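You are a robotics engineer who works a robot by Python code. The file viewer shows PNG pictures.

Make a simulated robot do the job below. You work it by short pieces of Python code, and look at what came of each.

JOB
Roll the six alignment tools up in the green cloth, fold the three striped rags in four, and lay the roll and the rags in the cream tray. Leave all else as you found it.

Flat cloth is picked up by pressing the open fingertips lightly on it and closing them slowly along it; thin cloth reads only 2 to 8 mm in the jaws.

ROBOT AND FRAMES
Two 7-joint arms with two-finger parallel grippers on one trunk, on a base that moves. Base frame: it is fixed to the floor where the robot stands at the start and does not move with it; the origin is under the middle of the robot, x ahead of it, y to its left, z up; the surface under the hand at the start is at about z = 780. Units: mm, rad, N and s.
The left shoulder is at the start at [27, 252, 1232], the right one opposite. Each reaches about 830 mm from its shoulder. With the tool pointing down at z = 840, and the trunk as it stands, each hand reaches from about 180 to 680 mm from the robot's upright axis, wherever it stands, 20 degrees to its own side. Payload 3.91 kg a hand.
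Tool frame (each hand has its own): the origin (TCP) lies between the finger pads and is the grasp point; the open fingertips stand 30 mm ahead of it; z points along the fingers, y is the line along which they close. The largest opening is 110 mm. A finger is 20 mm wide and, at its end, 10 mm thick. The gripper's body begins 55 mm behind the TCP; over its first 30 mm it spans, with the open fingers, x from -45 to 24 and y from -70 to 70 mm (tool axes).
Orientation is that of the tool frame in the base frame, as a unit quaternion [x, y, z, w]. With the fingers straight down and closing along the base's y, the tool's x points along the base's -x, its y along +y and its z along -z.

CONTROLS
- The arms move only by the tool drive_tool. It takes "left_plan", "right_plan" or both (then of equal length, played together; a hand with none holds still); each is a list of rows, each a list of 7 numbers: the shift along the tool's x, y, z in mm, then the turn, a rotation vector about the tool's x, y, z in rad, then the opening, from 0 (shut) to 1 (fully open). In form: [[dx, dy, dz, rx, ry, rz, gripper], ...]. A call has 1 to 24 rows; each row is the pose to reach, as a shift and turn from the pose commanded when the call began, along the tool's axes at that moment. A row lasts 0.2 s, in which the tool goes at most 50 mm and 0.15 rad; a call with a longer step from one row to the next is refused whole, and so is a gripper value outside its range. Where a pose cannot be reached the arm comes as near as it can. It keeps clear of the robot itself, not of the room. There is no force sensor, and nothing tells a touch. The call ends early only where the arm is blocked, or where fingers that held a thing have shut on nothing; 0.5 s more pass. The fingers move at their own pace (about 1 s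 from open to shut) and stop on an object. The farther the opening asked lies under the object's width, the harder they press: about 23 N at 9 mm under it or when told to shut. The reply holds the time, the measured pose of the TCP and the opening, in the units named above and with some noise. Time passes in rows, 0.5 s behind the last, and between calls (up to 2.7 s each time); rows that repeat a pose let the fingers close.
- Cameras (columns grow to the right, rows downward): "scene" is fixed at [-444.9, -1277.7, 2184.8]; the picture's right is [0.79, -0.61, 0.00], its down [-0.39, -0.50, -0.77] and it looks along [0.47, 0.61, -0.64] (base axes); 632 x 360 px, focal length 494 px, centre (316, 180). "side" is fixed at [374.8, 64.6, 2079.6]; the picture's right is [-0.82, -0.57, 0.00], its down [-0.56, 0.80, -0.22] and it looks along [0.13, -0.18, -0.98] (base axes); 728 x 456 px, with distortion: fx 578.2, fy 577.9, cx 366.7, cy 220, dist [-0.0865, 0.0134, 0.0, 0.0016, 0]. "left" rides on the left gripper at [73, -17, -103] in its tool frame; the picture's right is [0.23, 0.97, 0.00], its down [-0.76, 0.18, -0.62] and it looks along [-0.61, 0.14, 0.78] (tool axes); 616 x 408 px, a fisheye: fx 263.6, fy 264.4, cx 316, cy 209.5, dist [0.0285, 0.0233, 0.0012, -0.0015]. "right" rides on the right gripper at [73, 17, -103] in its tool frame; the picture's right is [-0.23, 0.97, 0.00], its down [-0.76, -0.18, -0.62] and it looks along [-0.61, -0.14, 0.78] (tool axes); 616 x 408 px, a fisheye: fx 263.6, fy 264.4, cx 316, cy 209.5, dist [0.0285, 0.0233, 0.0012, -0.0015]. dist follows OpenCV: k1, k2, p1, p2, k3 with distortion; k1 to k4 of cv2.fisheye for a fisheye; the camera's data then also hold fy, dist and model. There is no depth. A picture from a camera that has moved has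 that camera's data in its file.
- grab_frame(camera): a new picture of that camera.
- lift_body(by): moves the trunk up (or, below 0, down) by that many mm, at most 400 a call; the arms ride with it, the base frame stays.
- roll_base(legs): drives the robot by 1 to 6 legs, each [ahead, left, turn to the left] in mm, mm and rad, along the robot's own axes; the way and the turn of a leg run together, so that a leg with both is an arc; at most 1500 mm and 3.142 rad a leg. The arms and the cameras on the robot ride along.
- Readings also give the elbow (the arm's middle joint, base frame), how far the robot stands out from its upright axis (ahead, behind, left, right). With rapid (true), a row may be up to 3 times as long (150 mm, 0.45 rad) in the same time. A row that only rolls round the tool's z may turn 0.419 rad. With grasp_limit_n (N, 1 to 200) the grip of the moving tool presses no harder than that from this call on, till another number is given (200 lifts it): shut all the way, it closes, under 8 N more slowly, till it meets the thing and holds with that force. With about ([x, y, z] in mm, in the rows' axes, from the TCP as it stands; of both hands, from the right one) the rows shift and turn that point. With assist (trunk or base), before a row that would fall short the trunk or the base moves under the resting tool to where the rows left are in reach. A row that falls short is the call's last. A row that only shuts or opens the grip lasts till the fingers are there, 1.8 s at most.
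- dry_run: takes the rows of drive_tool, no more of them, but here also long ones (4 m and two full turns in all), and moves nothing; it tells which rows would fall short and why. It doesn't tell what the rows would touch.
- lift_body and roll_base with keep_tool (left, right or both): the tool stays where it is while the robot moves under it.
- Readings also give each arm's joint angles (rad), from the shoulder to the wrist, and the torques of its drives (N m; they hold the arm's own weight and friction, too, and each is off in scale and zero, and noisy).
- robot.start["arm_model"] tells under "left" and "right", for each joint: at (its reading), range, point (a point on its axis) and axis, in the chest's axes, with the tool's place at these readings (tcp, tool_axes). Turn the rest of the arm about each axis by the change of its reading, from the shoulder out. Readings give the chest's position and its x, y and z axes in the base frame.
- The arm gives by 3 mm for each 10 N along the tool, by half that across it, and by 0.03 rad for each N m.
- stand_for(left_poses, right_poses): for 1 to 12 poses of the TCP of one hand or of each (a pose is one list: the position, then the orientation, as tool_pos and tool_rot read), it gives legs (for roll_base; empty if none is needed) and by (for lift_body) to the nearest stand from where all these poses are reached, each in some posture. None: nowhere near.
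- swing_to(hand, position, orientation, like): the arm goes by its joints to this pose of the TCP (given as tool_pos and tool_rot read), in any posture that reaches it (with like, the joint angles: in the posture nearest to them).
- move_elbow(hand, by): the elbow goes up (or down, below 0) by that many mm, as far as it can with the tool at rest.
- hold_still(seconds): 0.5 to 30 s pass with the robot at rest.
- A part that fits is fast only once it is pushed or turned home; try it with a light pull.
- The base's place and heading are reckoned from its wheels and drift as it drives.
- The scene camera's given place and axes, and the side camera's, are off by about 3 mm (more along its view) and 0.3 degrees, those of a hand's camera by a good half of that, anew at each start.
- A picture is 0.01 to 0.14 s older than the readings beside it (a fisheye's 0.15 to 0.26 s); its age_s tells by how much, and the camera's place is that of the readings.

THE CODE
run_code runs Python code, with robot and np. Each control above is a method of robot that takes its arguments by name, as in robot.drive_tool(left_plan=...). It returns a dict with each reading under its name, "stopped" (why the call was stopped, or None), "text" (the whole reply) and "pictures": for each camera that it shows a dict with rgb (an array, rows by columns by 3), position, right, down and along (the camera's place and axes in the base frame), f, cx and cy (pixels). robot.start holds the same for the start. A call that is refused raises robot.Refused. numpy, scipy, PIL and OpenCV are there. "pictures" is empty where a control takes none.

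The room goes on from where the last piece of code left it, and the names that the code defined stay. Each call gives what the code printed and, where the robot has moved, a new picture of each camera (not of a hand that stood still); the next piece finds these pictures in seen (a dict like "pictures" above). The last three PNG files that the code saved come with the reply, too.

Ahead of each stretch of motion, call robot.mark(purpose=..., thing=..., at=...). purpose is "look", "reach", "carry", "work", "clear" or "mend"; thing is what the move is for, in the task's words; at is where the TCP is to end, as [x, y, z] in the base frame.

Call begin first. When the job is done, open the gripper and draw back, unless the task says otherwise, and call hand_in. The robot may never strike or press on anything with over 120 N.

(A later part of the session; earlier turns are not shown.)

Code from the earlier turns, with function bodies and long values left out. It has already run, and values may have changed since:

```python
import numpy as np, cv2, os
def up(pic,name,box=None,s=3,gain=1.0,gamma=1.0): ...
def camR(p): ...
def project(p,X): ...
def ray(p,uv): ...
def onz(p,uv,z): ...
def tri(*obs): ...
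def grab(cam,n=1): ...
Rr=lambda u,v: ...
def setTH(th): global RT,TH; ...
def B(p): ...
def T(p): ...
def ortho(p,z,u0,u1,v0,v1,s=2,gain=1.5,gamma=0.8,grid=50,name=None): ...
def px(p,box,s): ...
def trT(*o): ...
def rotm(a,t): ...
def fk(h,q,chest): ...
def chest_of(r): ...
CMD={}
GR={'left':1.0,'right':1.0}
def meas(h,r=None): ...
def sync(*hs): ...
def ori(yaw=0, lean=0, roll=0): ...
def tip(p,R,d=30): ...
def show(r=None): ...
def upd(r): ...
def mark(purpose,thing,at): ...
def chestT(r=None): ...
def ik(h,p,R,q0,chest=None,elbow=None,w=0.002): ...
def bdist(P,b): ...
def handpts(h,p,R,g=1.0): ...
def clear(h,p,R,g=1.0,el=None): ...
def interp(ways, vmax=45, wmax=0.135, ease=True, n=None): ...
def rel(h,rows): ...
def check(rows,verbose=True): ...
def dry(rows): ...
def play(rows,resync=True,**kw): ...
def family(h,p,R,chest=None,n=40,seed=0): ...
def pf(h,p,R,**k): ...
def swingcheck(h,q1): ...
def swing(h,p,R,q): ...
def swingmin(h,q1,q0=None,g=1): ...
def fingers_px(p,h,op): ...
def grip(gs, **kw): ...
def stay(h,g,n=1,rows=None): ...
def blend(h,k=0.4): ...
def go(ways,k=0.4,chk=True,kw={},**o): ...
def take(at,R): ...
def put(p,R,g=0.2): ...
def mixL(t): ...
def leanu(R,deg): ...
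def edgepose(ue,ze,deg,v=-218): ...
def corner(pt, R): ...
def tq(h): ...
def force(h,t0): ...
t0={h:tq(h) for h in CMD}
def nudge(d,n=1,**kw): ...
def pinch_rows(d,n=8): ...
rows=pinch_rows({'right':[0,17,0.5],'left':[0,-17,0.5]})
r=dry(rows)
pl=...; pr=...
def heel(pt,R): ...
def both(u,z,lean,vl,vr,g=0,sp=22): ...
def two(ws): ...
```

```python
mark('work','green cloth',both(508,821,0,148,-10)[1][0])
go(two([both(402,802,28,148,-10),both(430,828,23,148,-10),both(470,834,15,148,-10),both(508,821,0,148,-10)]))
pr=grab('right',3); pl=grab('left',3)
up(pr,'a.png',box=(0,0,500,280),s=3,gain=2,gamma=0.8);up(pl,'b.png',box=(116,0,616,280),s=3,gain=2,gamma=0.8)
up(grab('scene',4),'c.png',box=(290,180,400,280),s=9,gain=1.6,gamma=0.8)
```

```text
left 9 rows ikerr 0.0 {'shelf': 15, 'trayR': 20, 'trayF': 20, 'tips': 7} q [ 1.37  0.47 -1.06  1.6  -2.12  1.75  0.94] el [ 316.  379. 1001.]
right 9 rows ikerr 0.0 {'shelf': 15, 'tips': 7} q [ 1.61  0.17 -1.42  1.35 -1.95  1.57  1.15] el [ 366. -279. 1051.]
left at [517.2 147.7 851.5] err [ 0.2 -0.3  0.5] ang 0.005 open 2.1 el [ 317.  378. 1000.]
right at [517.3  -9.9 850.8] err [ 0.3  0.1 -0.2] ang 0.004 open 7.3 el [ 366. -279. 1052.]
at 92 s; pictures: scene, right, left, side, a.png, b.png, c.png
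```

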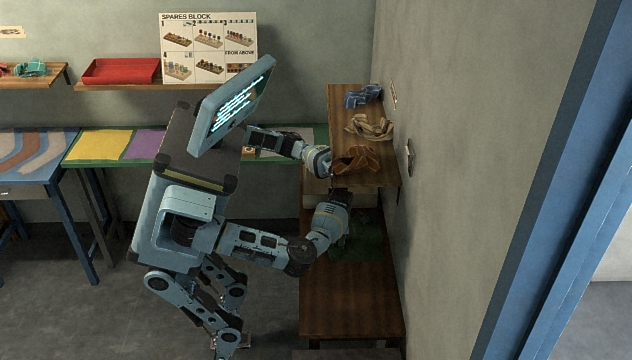

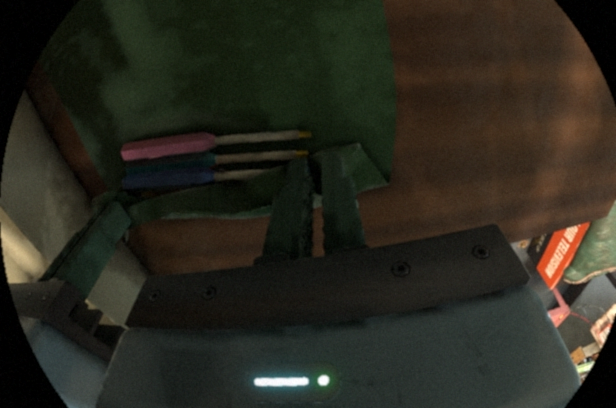

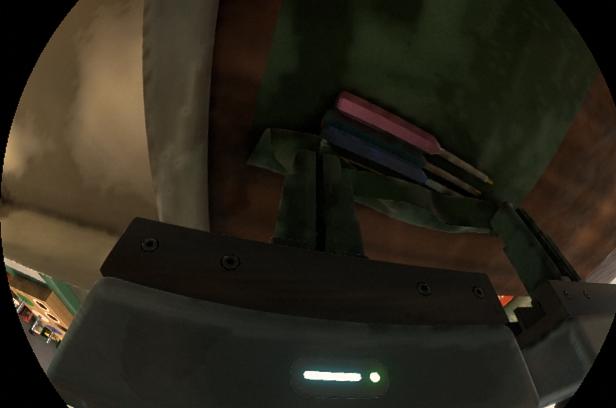

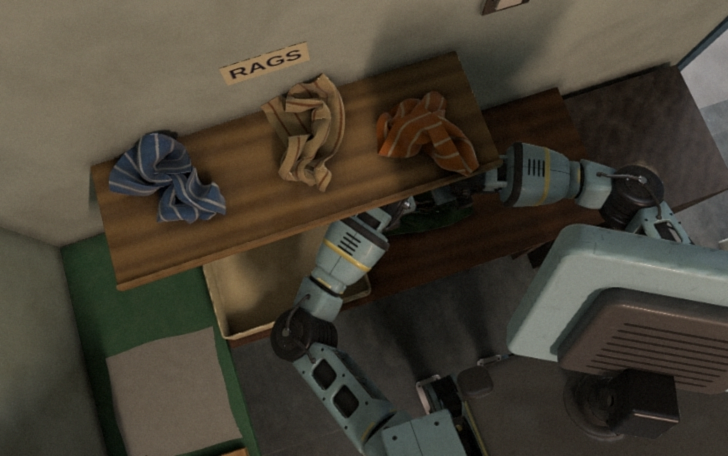

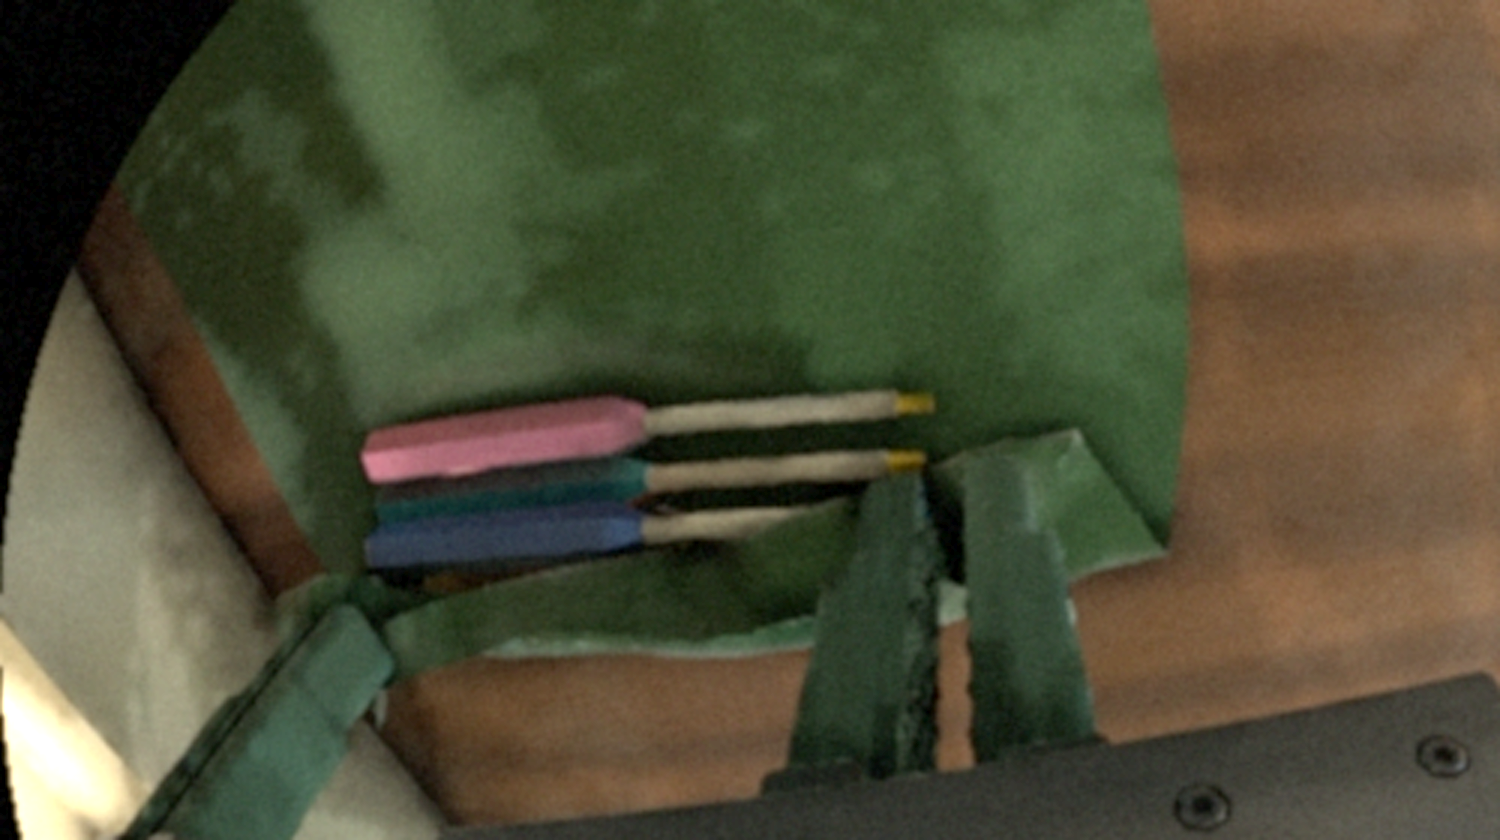

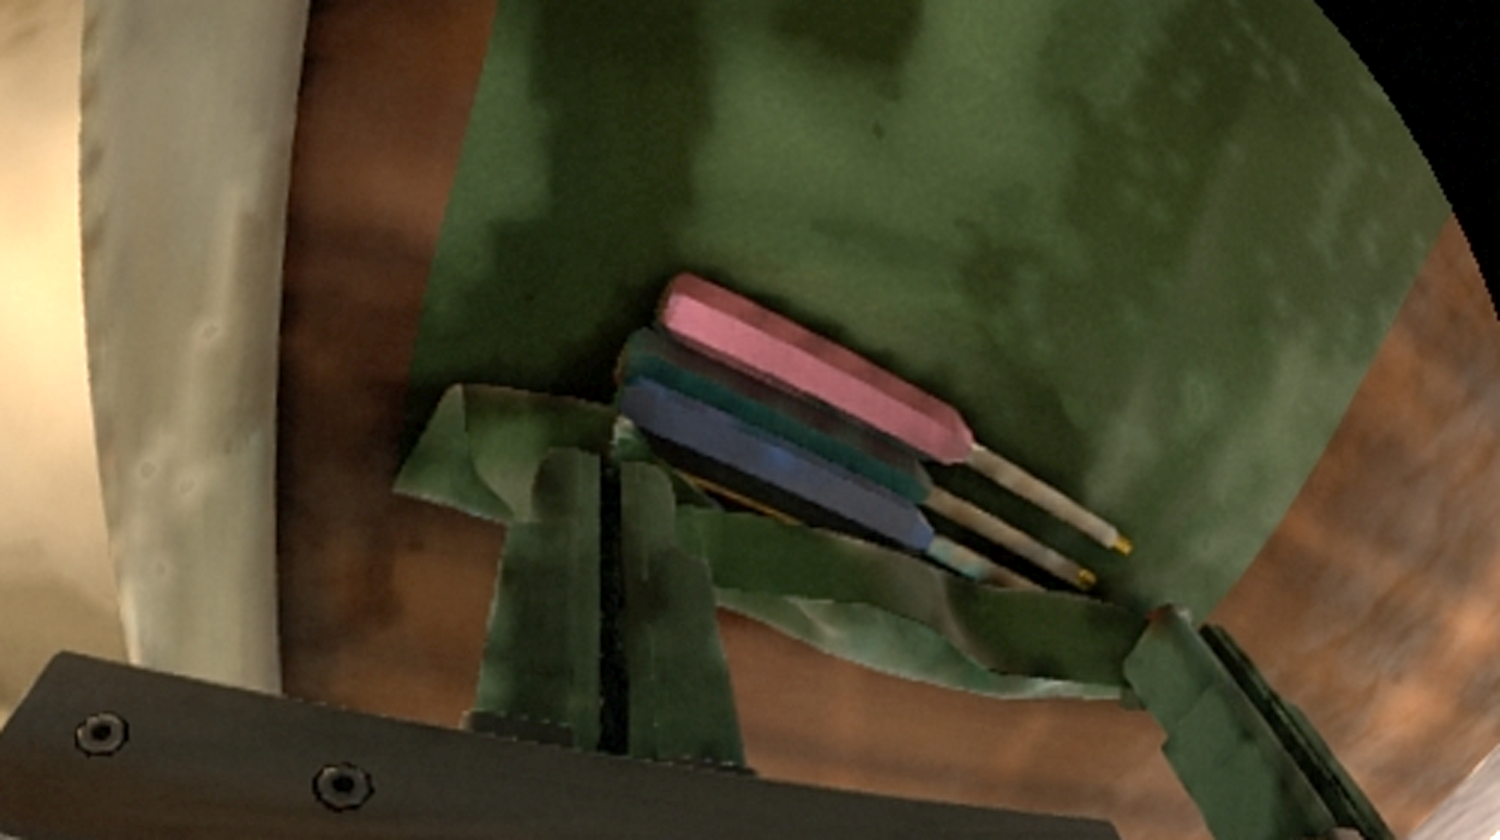

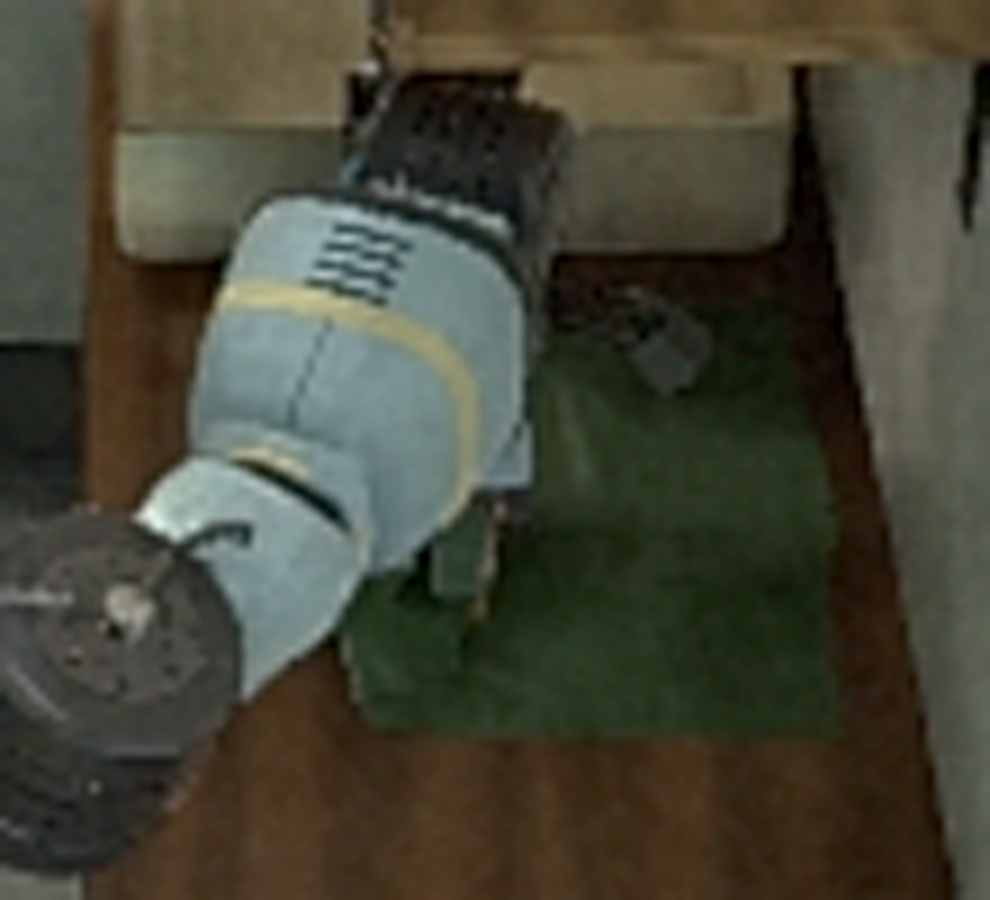

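```python
mark('work','green cloth',both(533,809,-12,149,-12)[1][0])
go(two([both(522,816,-6,148,-11,sp=10),both(533,809,-12,149,-12,sp=8)]))
def look3(br=(0,0,500,280),bl=(116,0,616,280),bs=(290,180,400,280),g=2,n=3):
    global pr,pl,ps
    pr=grab('right',n); pl=grab('left',n); ps=grab('scene',n)
    up(pr,'a.png',box=br,s=1500/(br[2]-br[0]),gain=g,gamma=0.8);up(pl,'b.png',box=bl,s=1500/(bl[2]-bl[0]),gain=g,gamma=0.8)
    up(ps,'c.png',box=bs,s=1000//(bs[2]-bs[0]),gain=1.6,gamma=0.8)
look3()
```

```text
left 5 rows ikerr 0.0 {'shelf': 20, 'wall': 44, 'trayR': 29, 'tips': 25} q [ 1.44  0.33 -1.06  1.21 -2.02  1.81  0.75] el [ 341.  334. 1013.]
right 5 rows ikerr 0.0 {'shelf': 21, 'wall': 44, 'brk': 50, 'tips': 25} q [ 1.63  0.01 -1.38  0.9  -1.8   1.63  0.87] el [ 369. -227. 1058.]
left at [547.7 148.6 837. ] err [-0.3 -0.4  0.5] ang 0.003 open 2.1 el [ 341.  335. 1013.]
right at [547.7 -11.7 836.5] err [-0.3  0.3  0. ] ang 0.003 open 7.3 el [ 369. -228. 1058.]
at 94 s; pictures: scene, right, left, side, a.png, b.png, c.png
```

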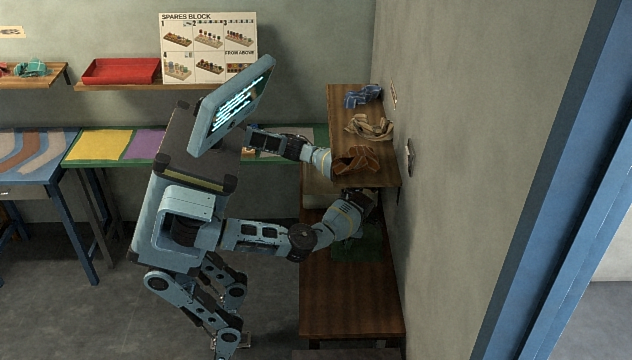

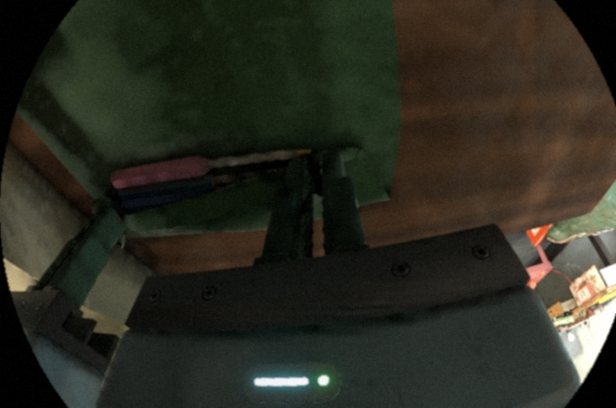

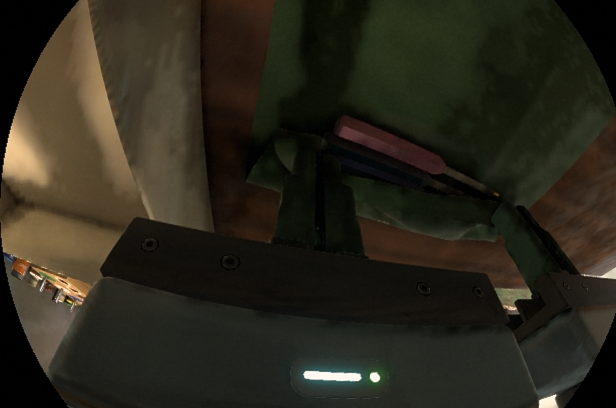

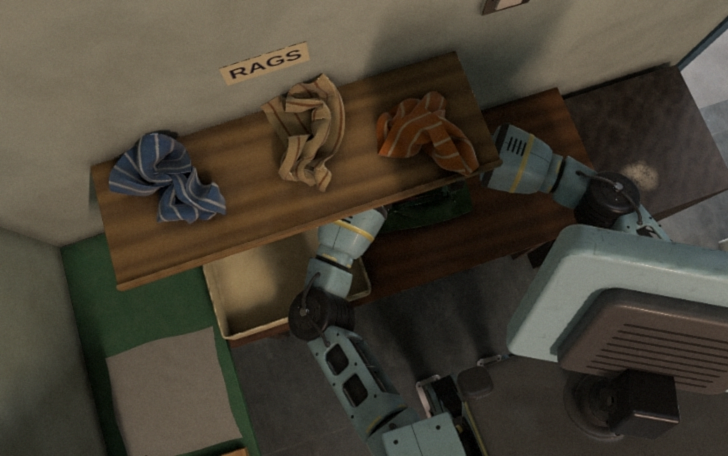

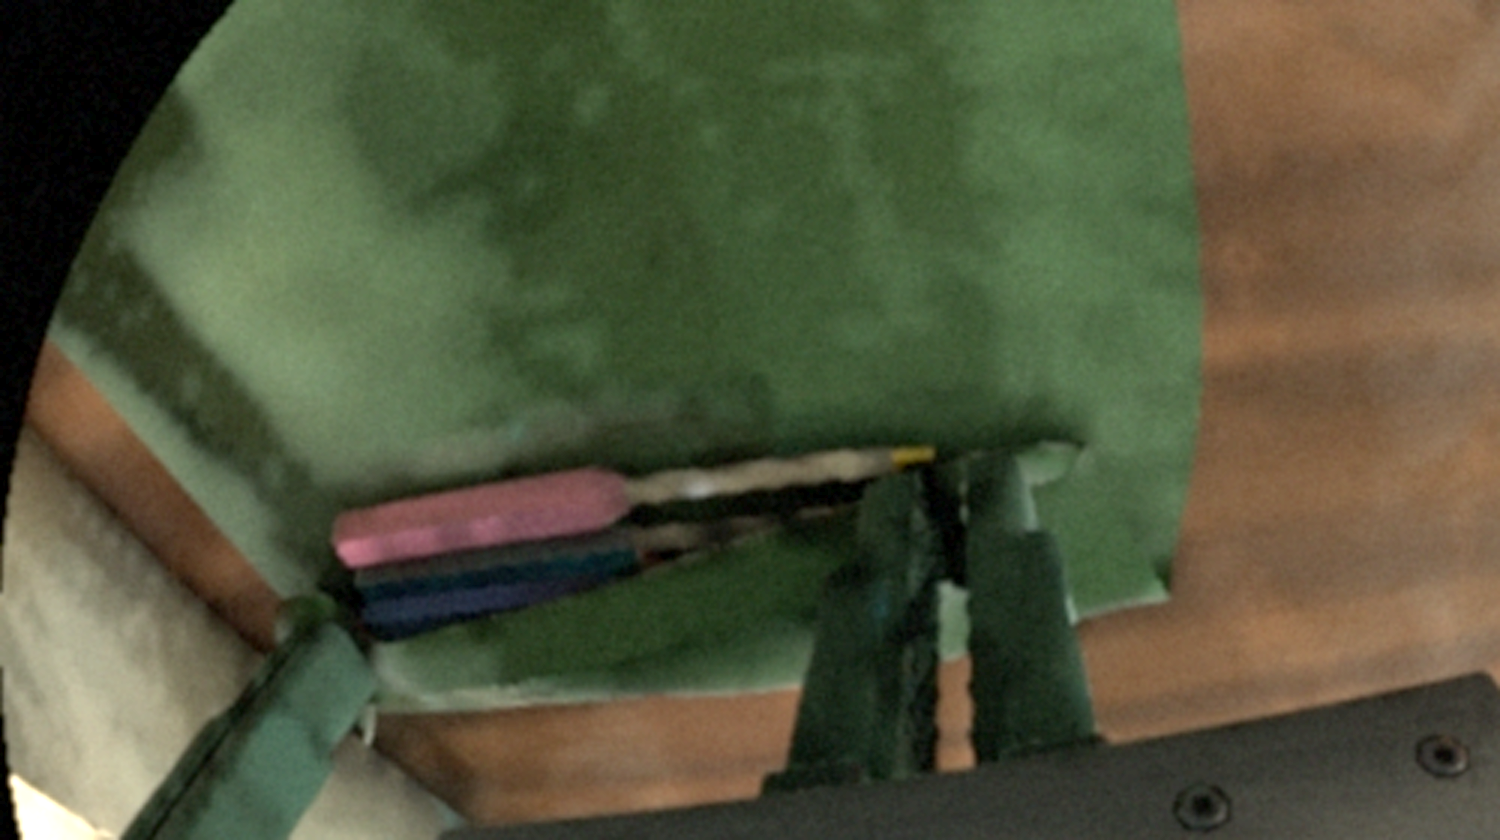

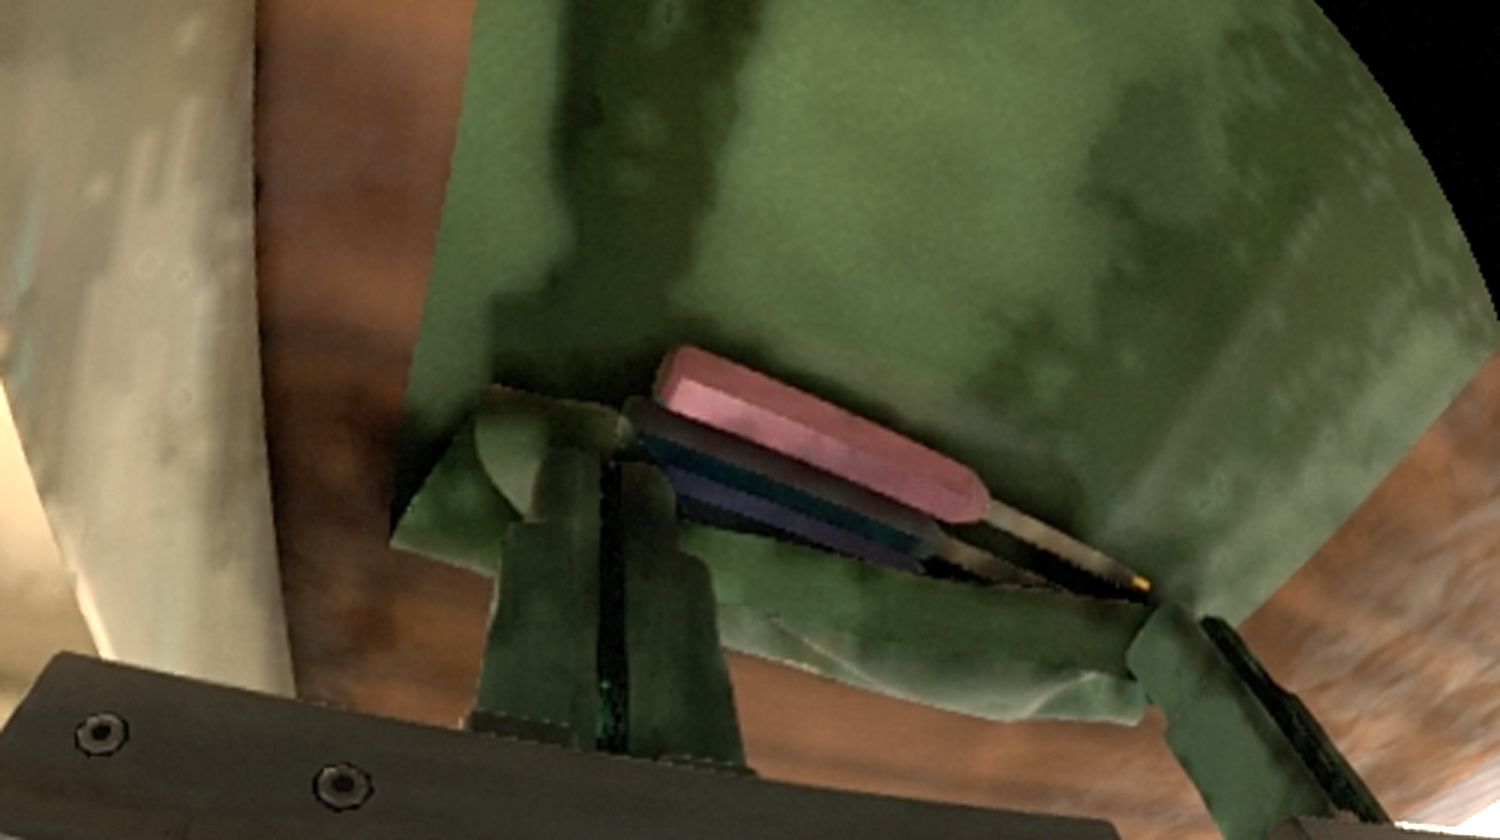

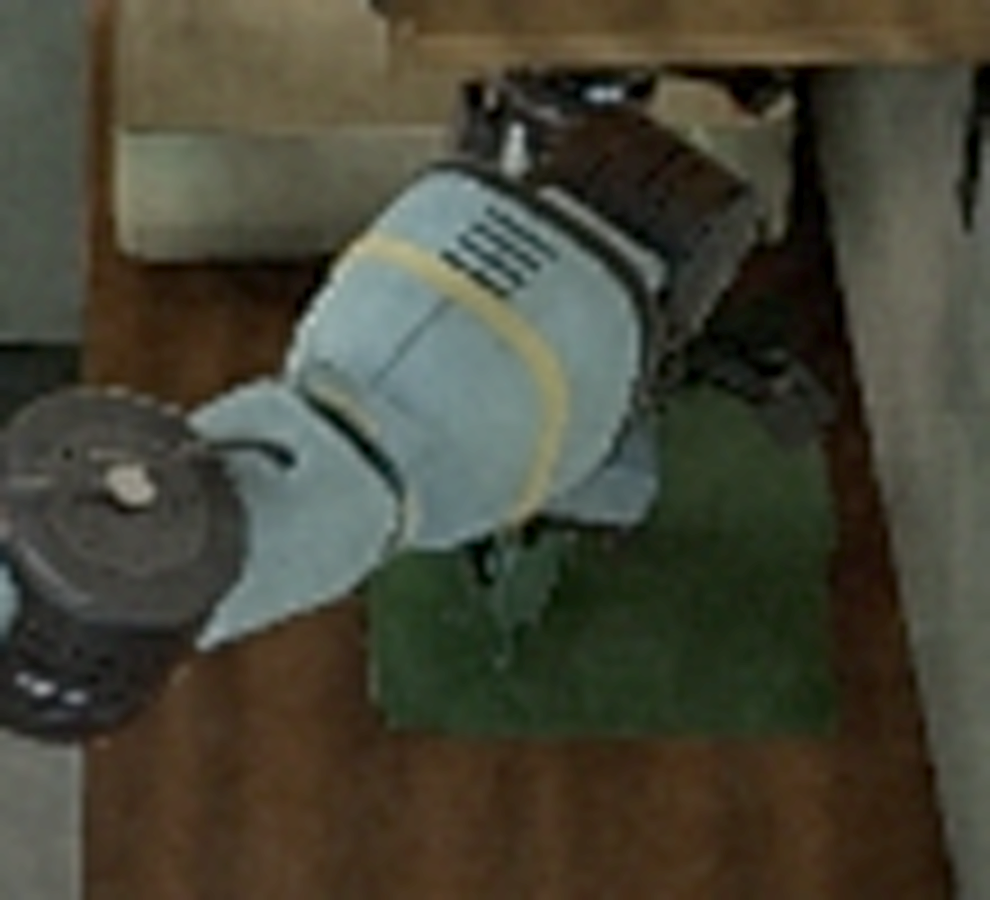

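```python
mark('work','green cloth',both(540,802,-12,150,-13)[1][0])
go(two([both(540,802,-12,150,-13,sp=6)]))
mark('clear','green cloth',both(575,835,18,156,-22)[1][0])
rows=interp(two([both(542,802,-12,158,-21,g=0.25,sp=6),both(560,818,-3,158,-22,g=0.3,sp=14),both(590,832,22,150,-24,g=0.4,sp=25)]))
check(rows); play(rows,resync=False); blend('left');blend('right')
look3(br=(0,0,616,320),bl=(0,0,616,320))
```

```text
left 2 rows ikerr 0.0 {'shelf': 41, 'wall': 37, 'trayR': 22, 'tips': 18} q [ 1.45  0.32 -1.07  1.16 -2.02  1.79  0.72] el [ 343.  329. 1014.]
right 2 rows ikerr 0.0 {'shelf': 41, 'wall': 37, 'brk': 43, 'tips': 18} q [ 1.63 -0.01 -1.39  0.83 -1.8   1.61  0.83] el [ 369. -219. 1058.]
left at [555.6 150.3 830.1] err [0.5 0.3 0.6] ang 0.003 open 2.1 el [ 343.  329. 1014.]
right at [555.3 -13.2 828.8] err [ 0.2 -0.2 -0.7] ang 0.006 open 7.3 el [ 369. -218. 1058.]
left 8 rows ikerr 0.0 {'shelf': 14, 'wall': 35, 'trayR': 21, 'trayB': 58, 'tips': 18} q [ 1.38  0.49 -1.1   1.61 -2.41  1.5   0.94] el [ 317.  384. 1005.]
right 8 rows ikerr 0.0 {'shelf': 14, 'wall': 35, 'brk': 32, 'tips': 18} q [ 1.66  0.21 -1.49  1.39 -2.25  1.38  1.21] el [ 369. -295. 1063.]
left at [587.3 150.1 862.5] err [ 0.2  0.1 -0.7] ang 0.003 open 42.9 el [ 318.  384. 1007.]
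right at [587.2 -23.7 862.7] err [ 0.1  0.3 -0.5] ang 0.005 open 42.8 el [ 370. -294. 1066.]
at 97 s; pictures: scene, right, left, side, a.png, b.png, c.png
```

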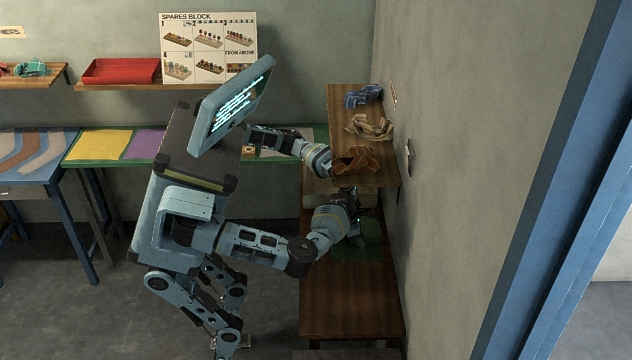

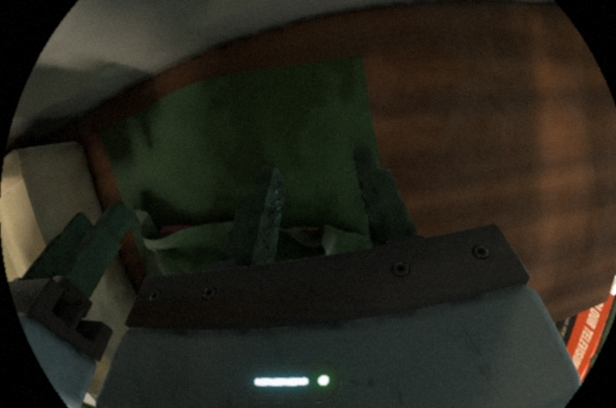

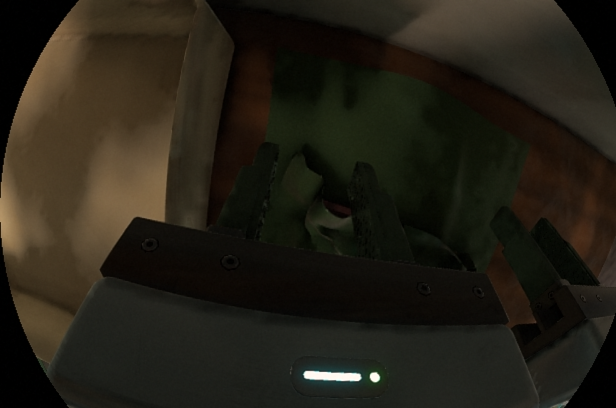

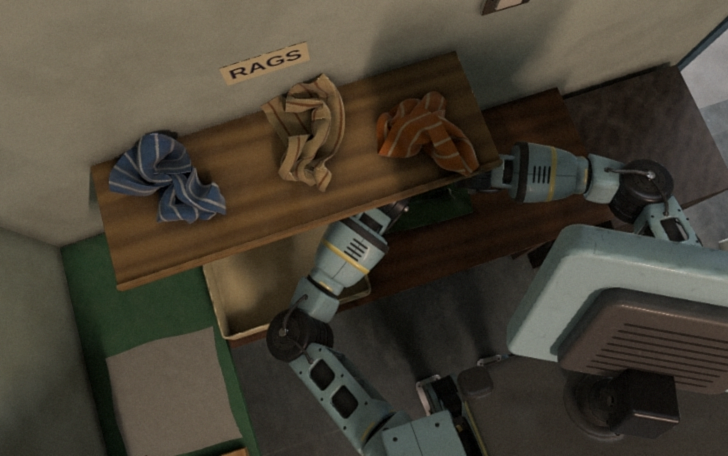

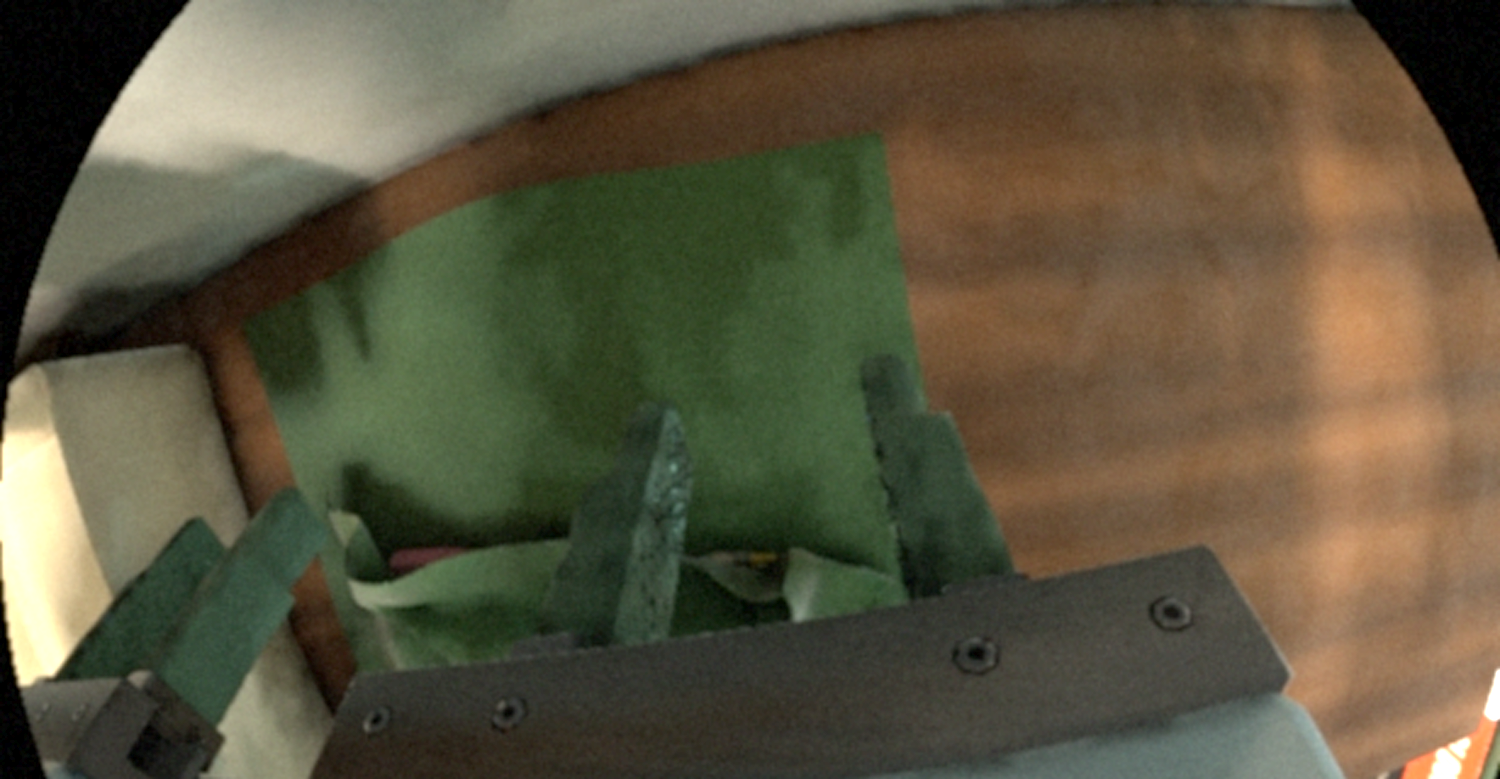

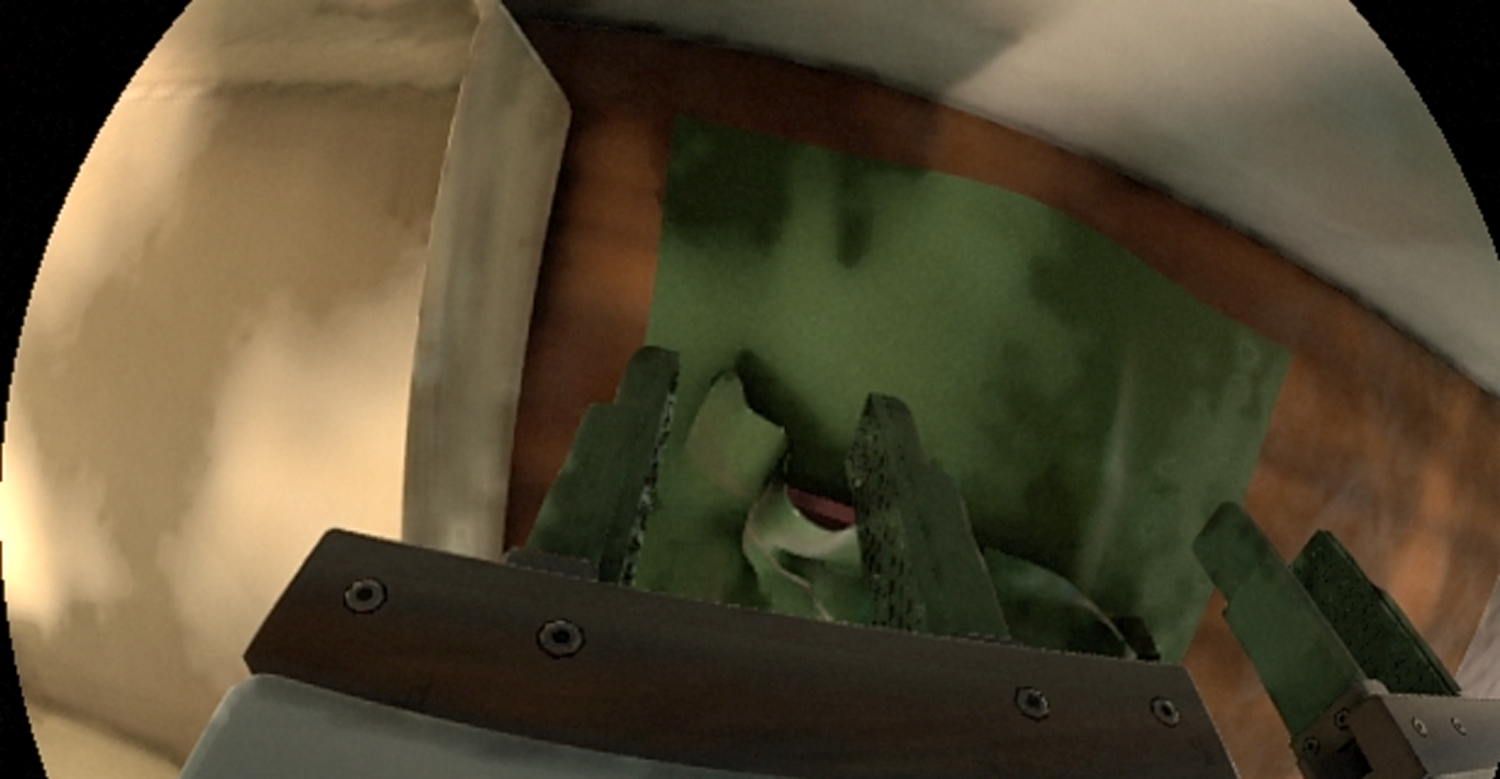

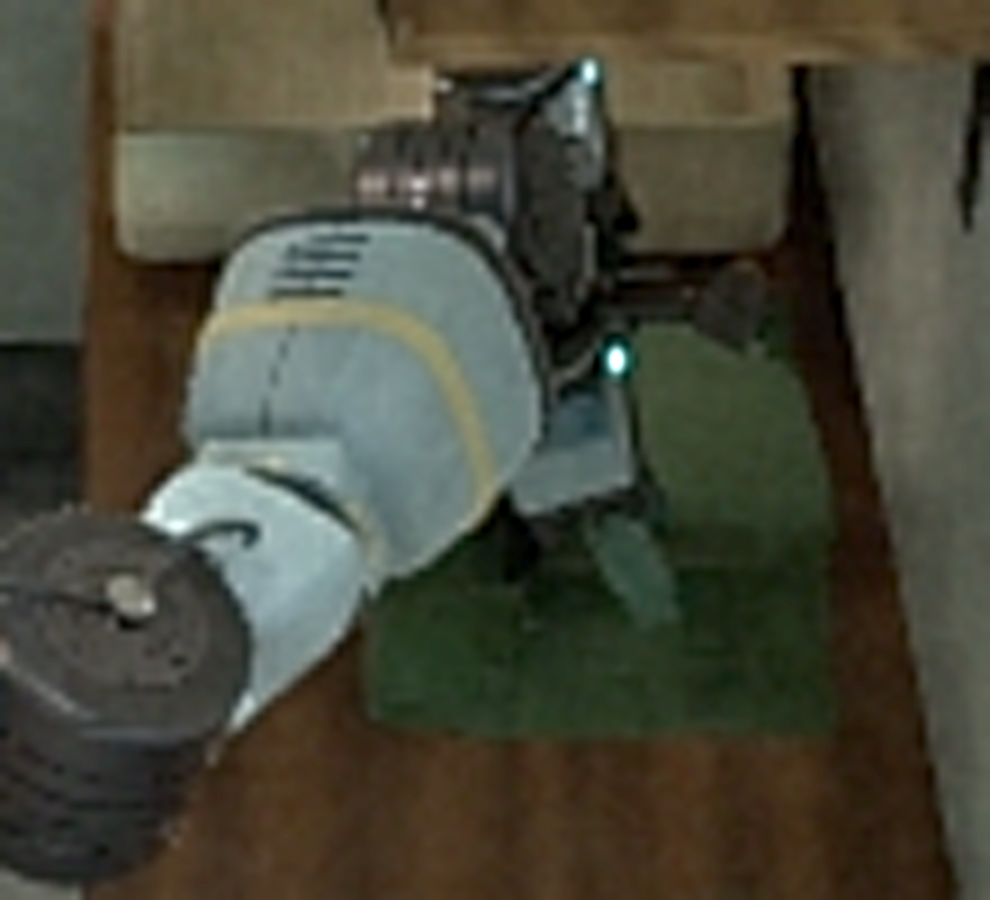

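```python
k=1500/616; Lp=px(pl,(0,0),k); Rp_=px(pr,(0,0),k)
print('left corner',trT(Lp(733,372),Rp_(333,513)))
print('left kink',trT(Lp(783,428),Rp_(358,515)))
print('far left',trT(Lp(677,114),Rp_(245,322)))
print('far right',trT(Lp(1293,352),Rp_(882,133)))
ortho(pr,781,440,740,-100,240,s=4,name='a.png',gain=2.2);ortho(pl,781,440,740,-100,240,s=4,name='b.png',gain=2.2);
pd=grab('side',4); ortho(pd,800,400,640,-100,240,s=4,name='c.png',gain=2.2);
```

```text
left corner (array([598.1, 157.9, 792.4]), [[-1.0, 6.0], [-1.4, -4.4]])
left kink (array([590.2, 140.3, 797.4]), [[0.2, -1.0], [0.2, 0.8]])
far left (array([681.1, 192.3, 778.4]), [[0.3, -1.4], [0.4, 0.9]])
far right (array([670.1, -70.2, 779.2]), [[0.1, -0.2], [0.1, 0.3]])
at 97 s; pictures: a.png, b.png, c.png
```

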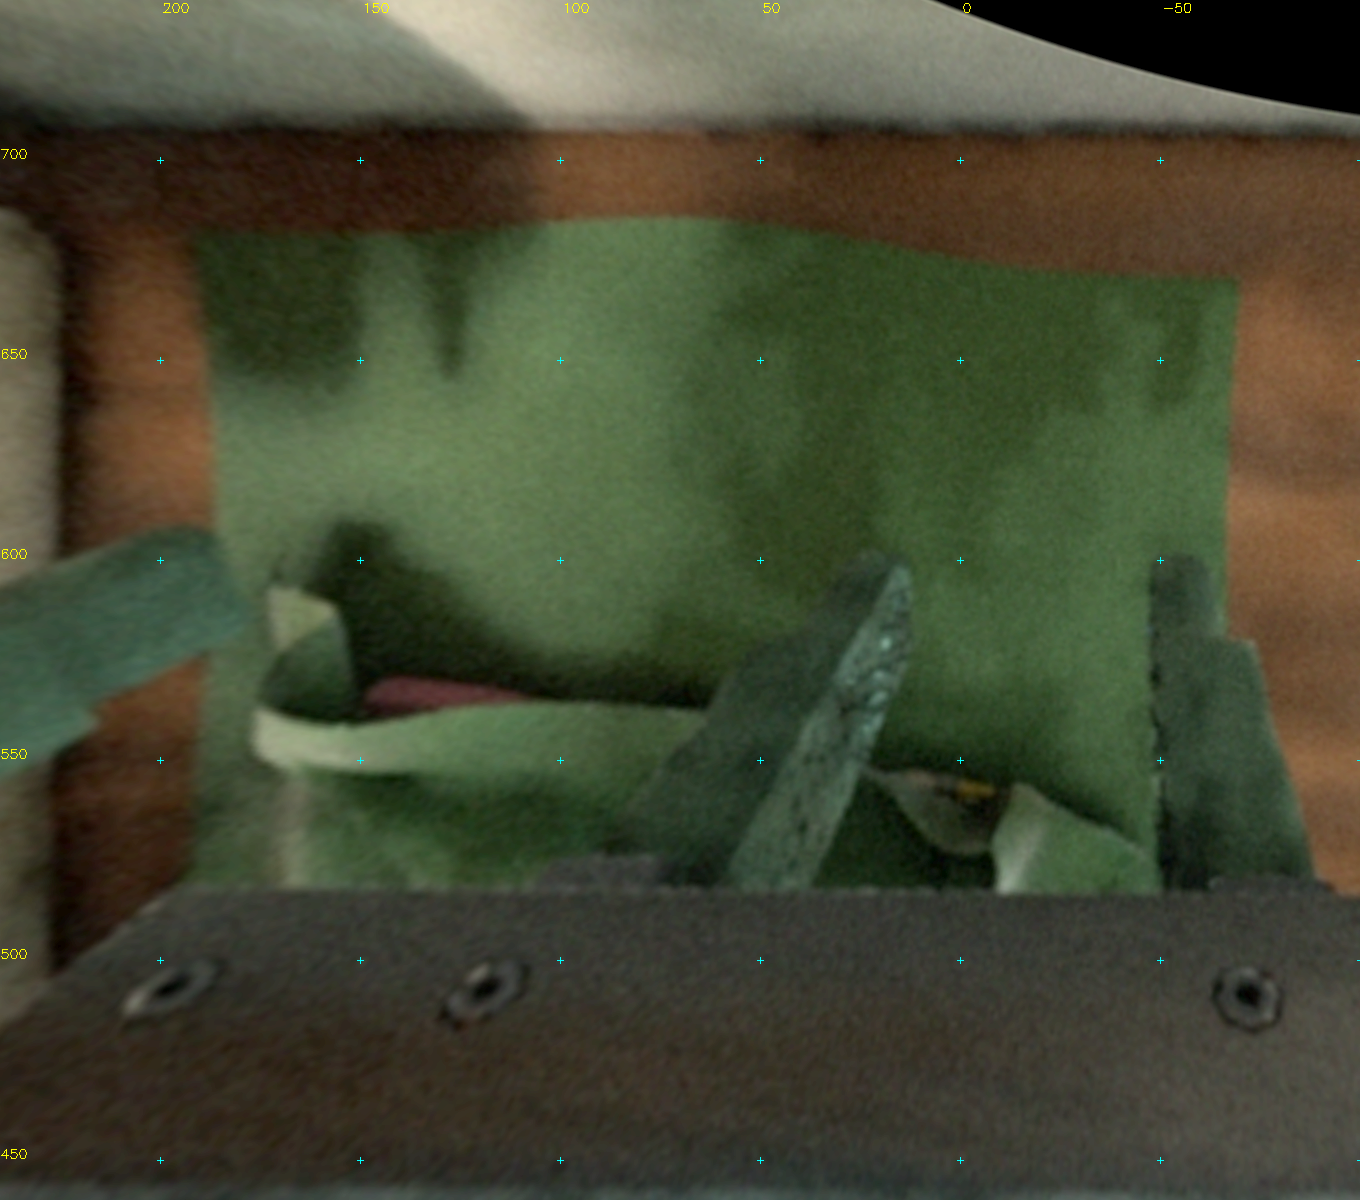

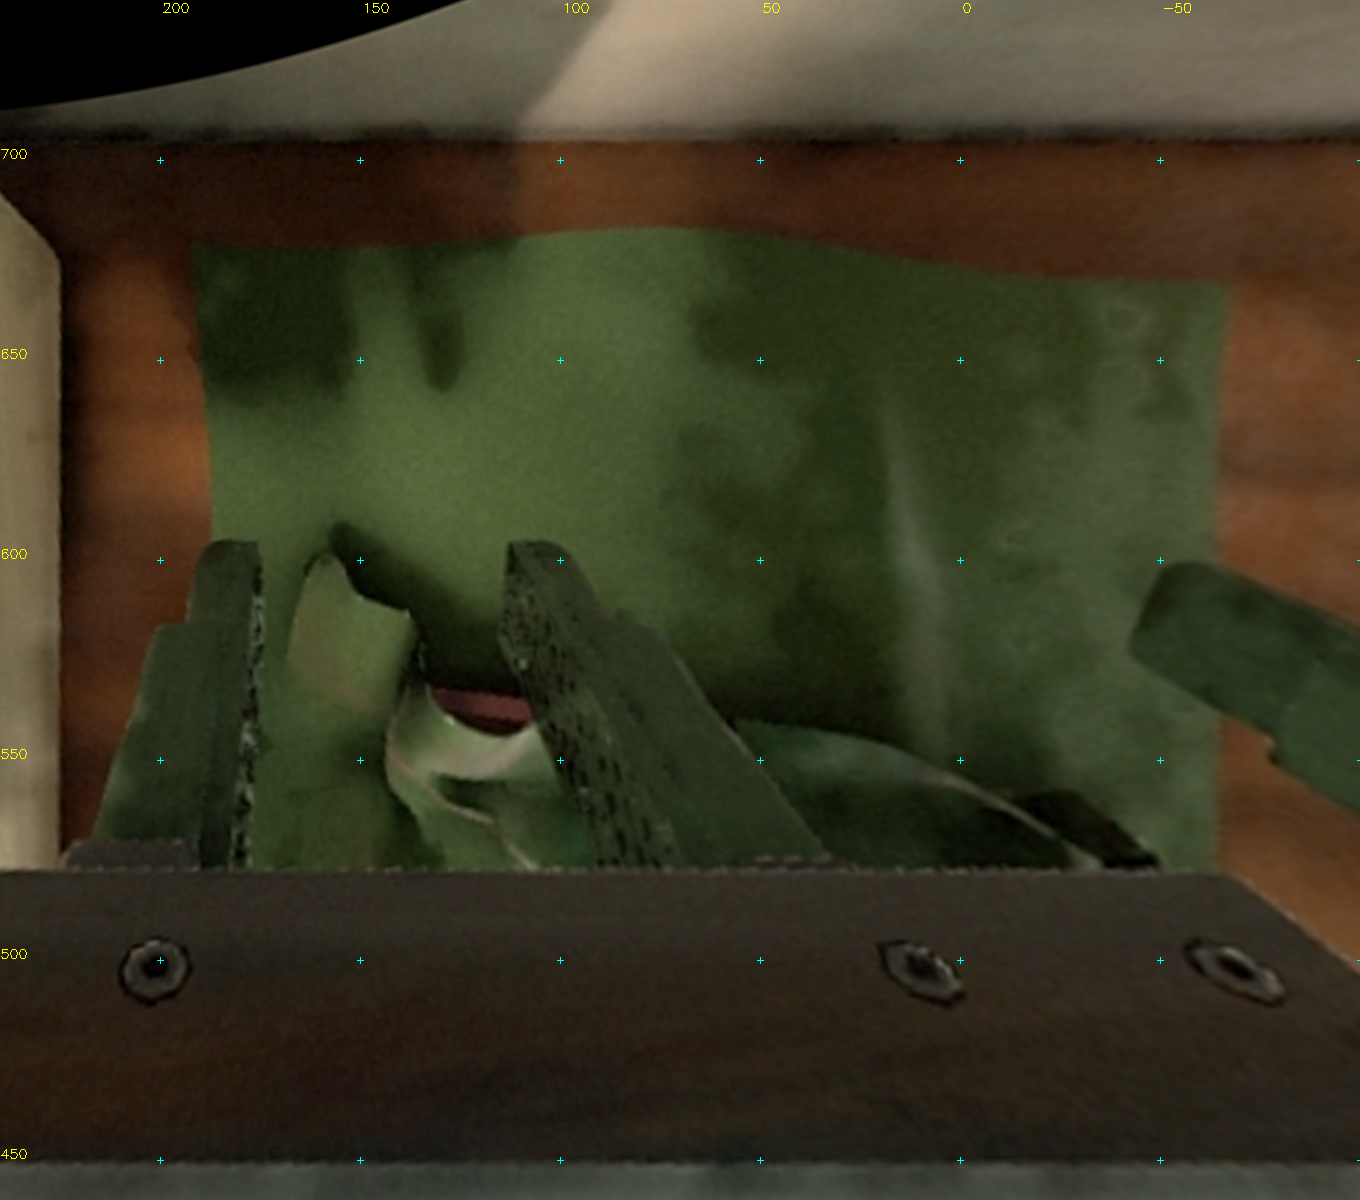

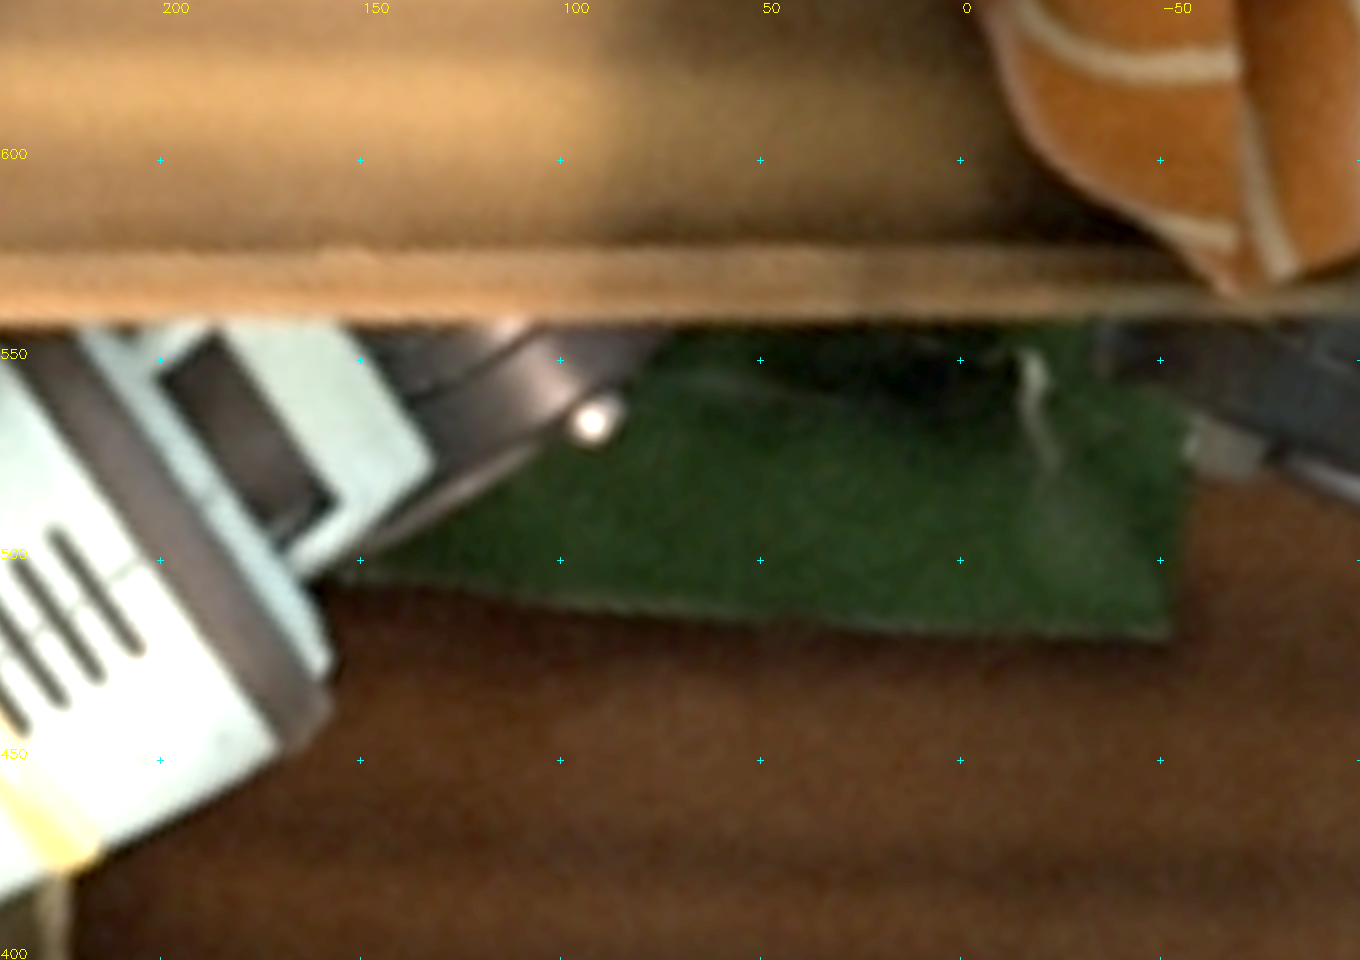

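```python
R=ori(0,35)
pL=heel([670,145,778],R); pR=heel([662,-36,778],R)
mark('reach','green cloth',pR)
t0={h:tq(h) for h in CMD}
go({'left':[(pL+[-22,0,45],R,0.3,30),(pL+[0,0,10],R,0.3,20),(pL,R,0.3,5)],'right':[(pR+[-22,0,45],R,0.3,30),(pR+[0,0,10],R,0.3,20),(pR,R,0.3,5)]},k=0)
print({h:force(h,t0[h]) for h in CMD})
look3(br=(100,0,500,280),bl=(116,0,516,280),n=2)
```

```text
left 8 rows ikerr 0.0 {'shelf': 26, 'wall': 27, 'table': 47, 'trayR': 9, 'trayB': 31, 'tips': -3} q [ 1.36  0.39 -1.17  1.3  -2.64  1.14  0.93] el [322. 350. 990.]
right 8 rows ikerr 0.0 {'shelf': 26, 'wall': 35, 'table': 47, 'brk': 36, 'tips': -3} q [ 1.59  0.15 -1.58  1.14 -2.48  1.08  1.23] el [ 363. -275. 1040.]
left at [659.9 144.6 807.7] err [-0.2 -0.4 -0. ] ang 0.007 open 31.9 el [322. 350. 988.]
right at [652.6 -36.  811.7] err [ 0.4 -0.   4. ] ang 0.006 open 32.9 el [ 365. -276. 1044.]
{'left': array([ 0.5,  0. , -1.1]), 'right': array([2. , 0.6, 5.4])}
at 99 s; pictures: scene, right, left, side, a.png, b.png, c.png
```

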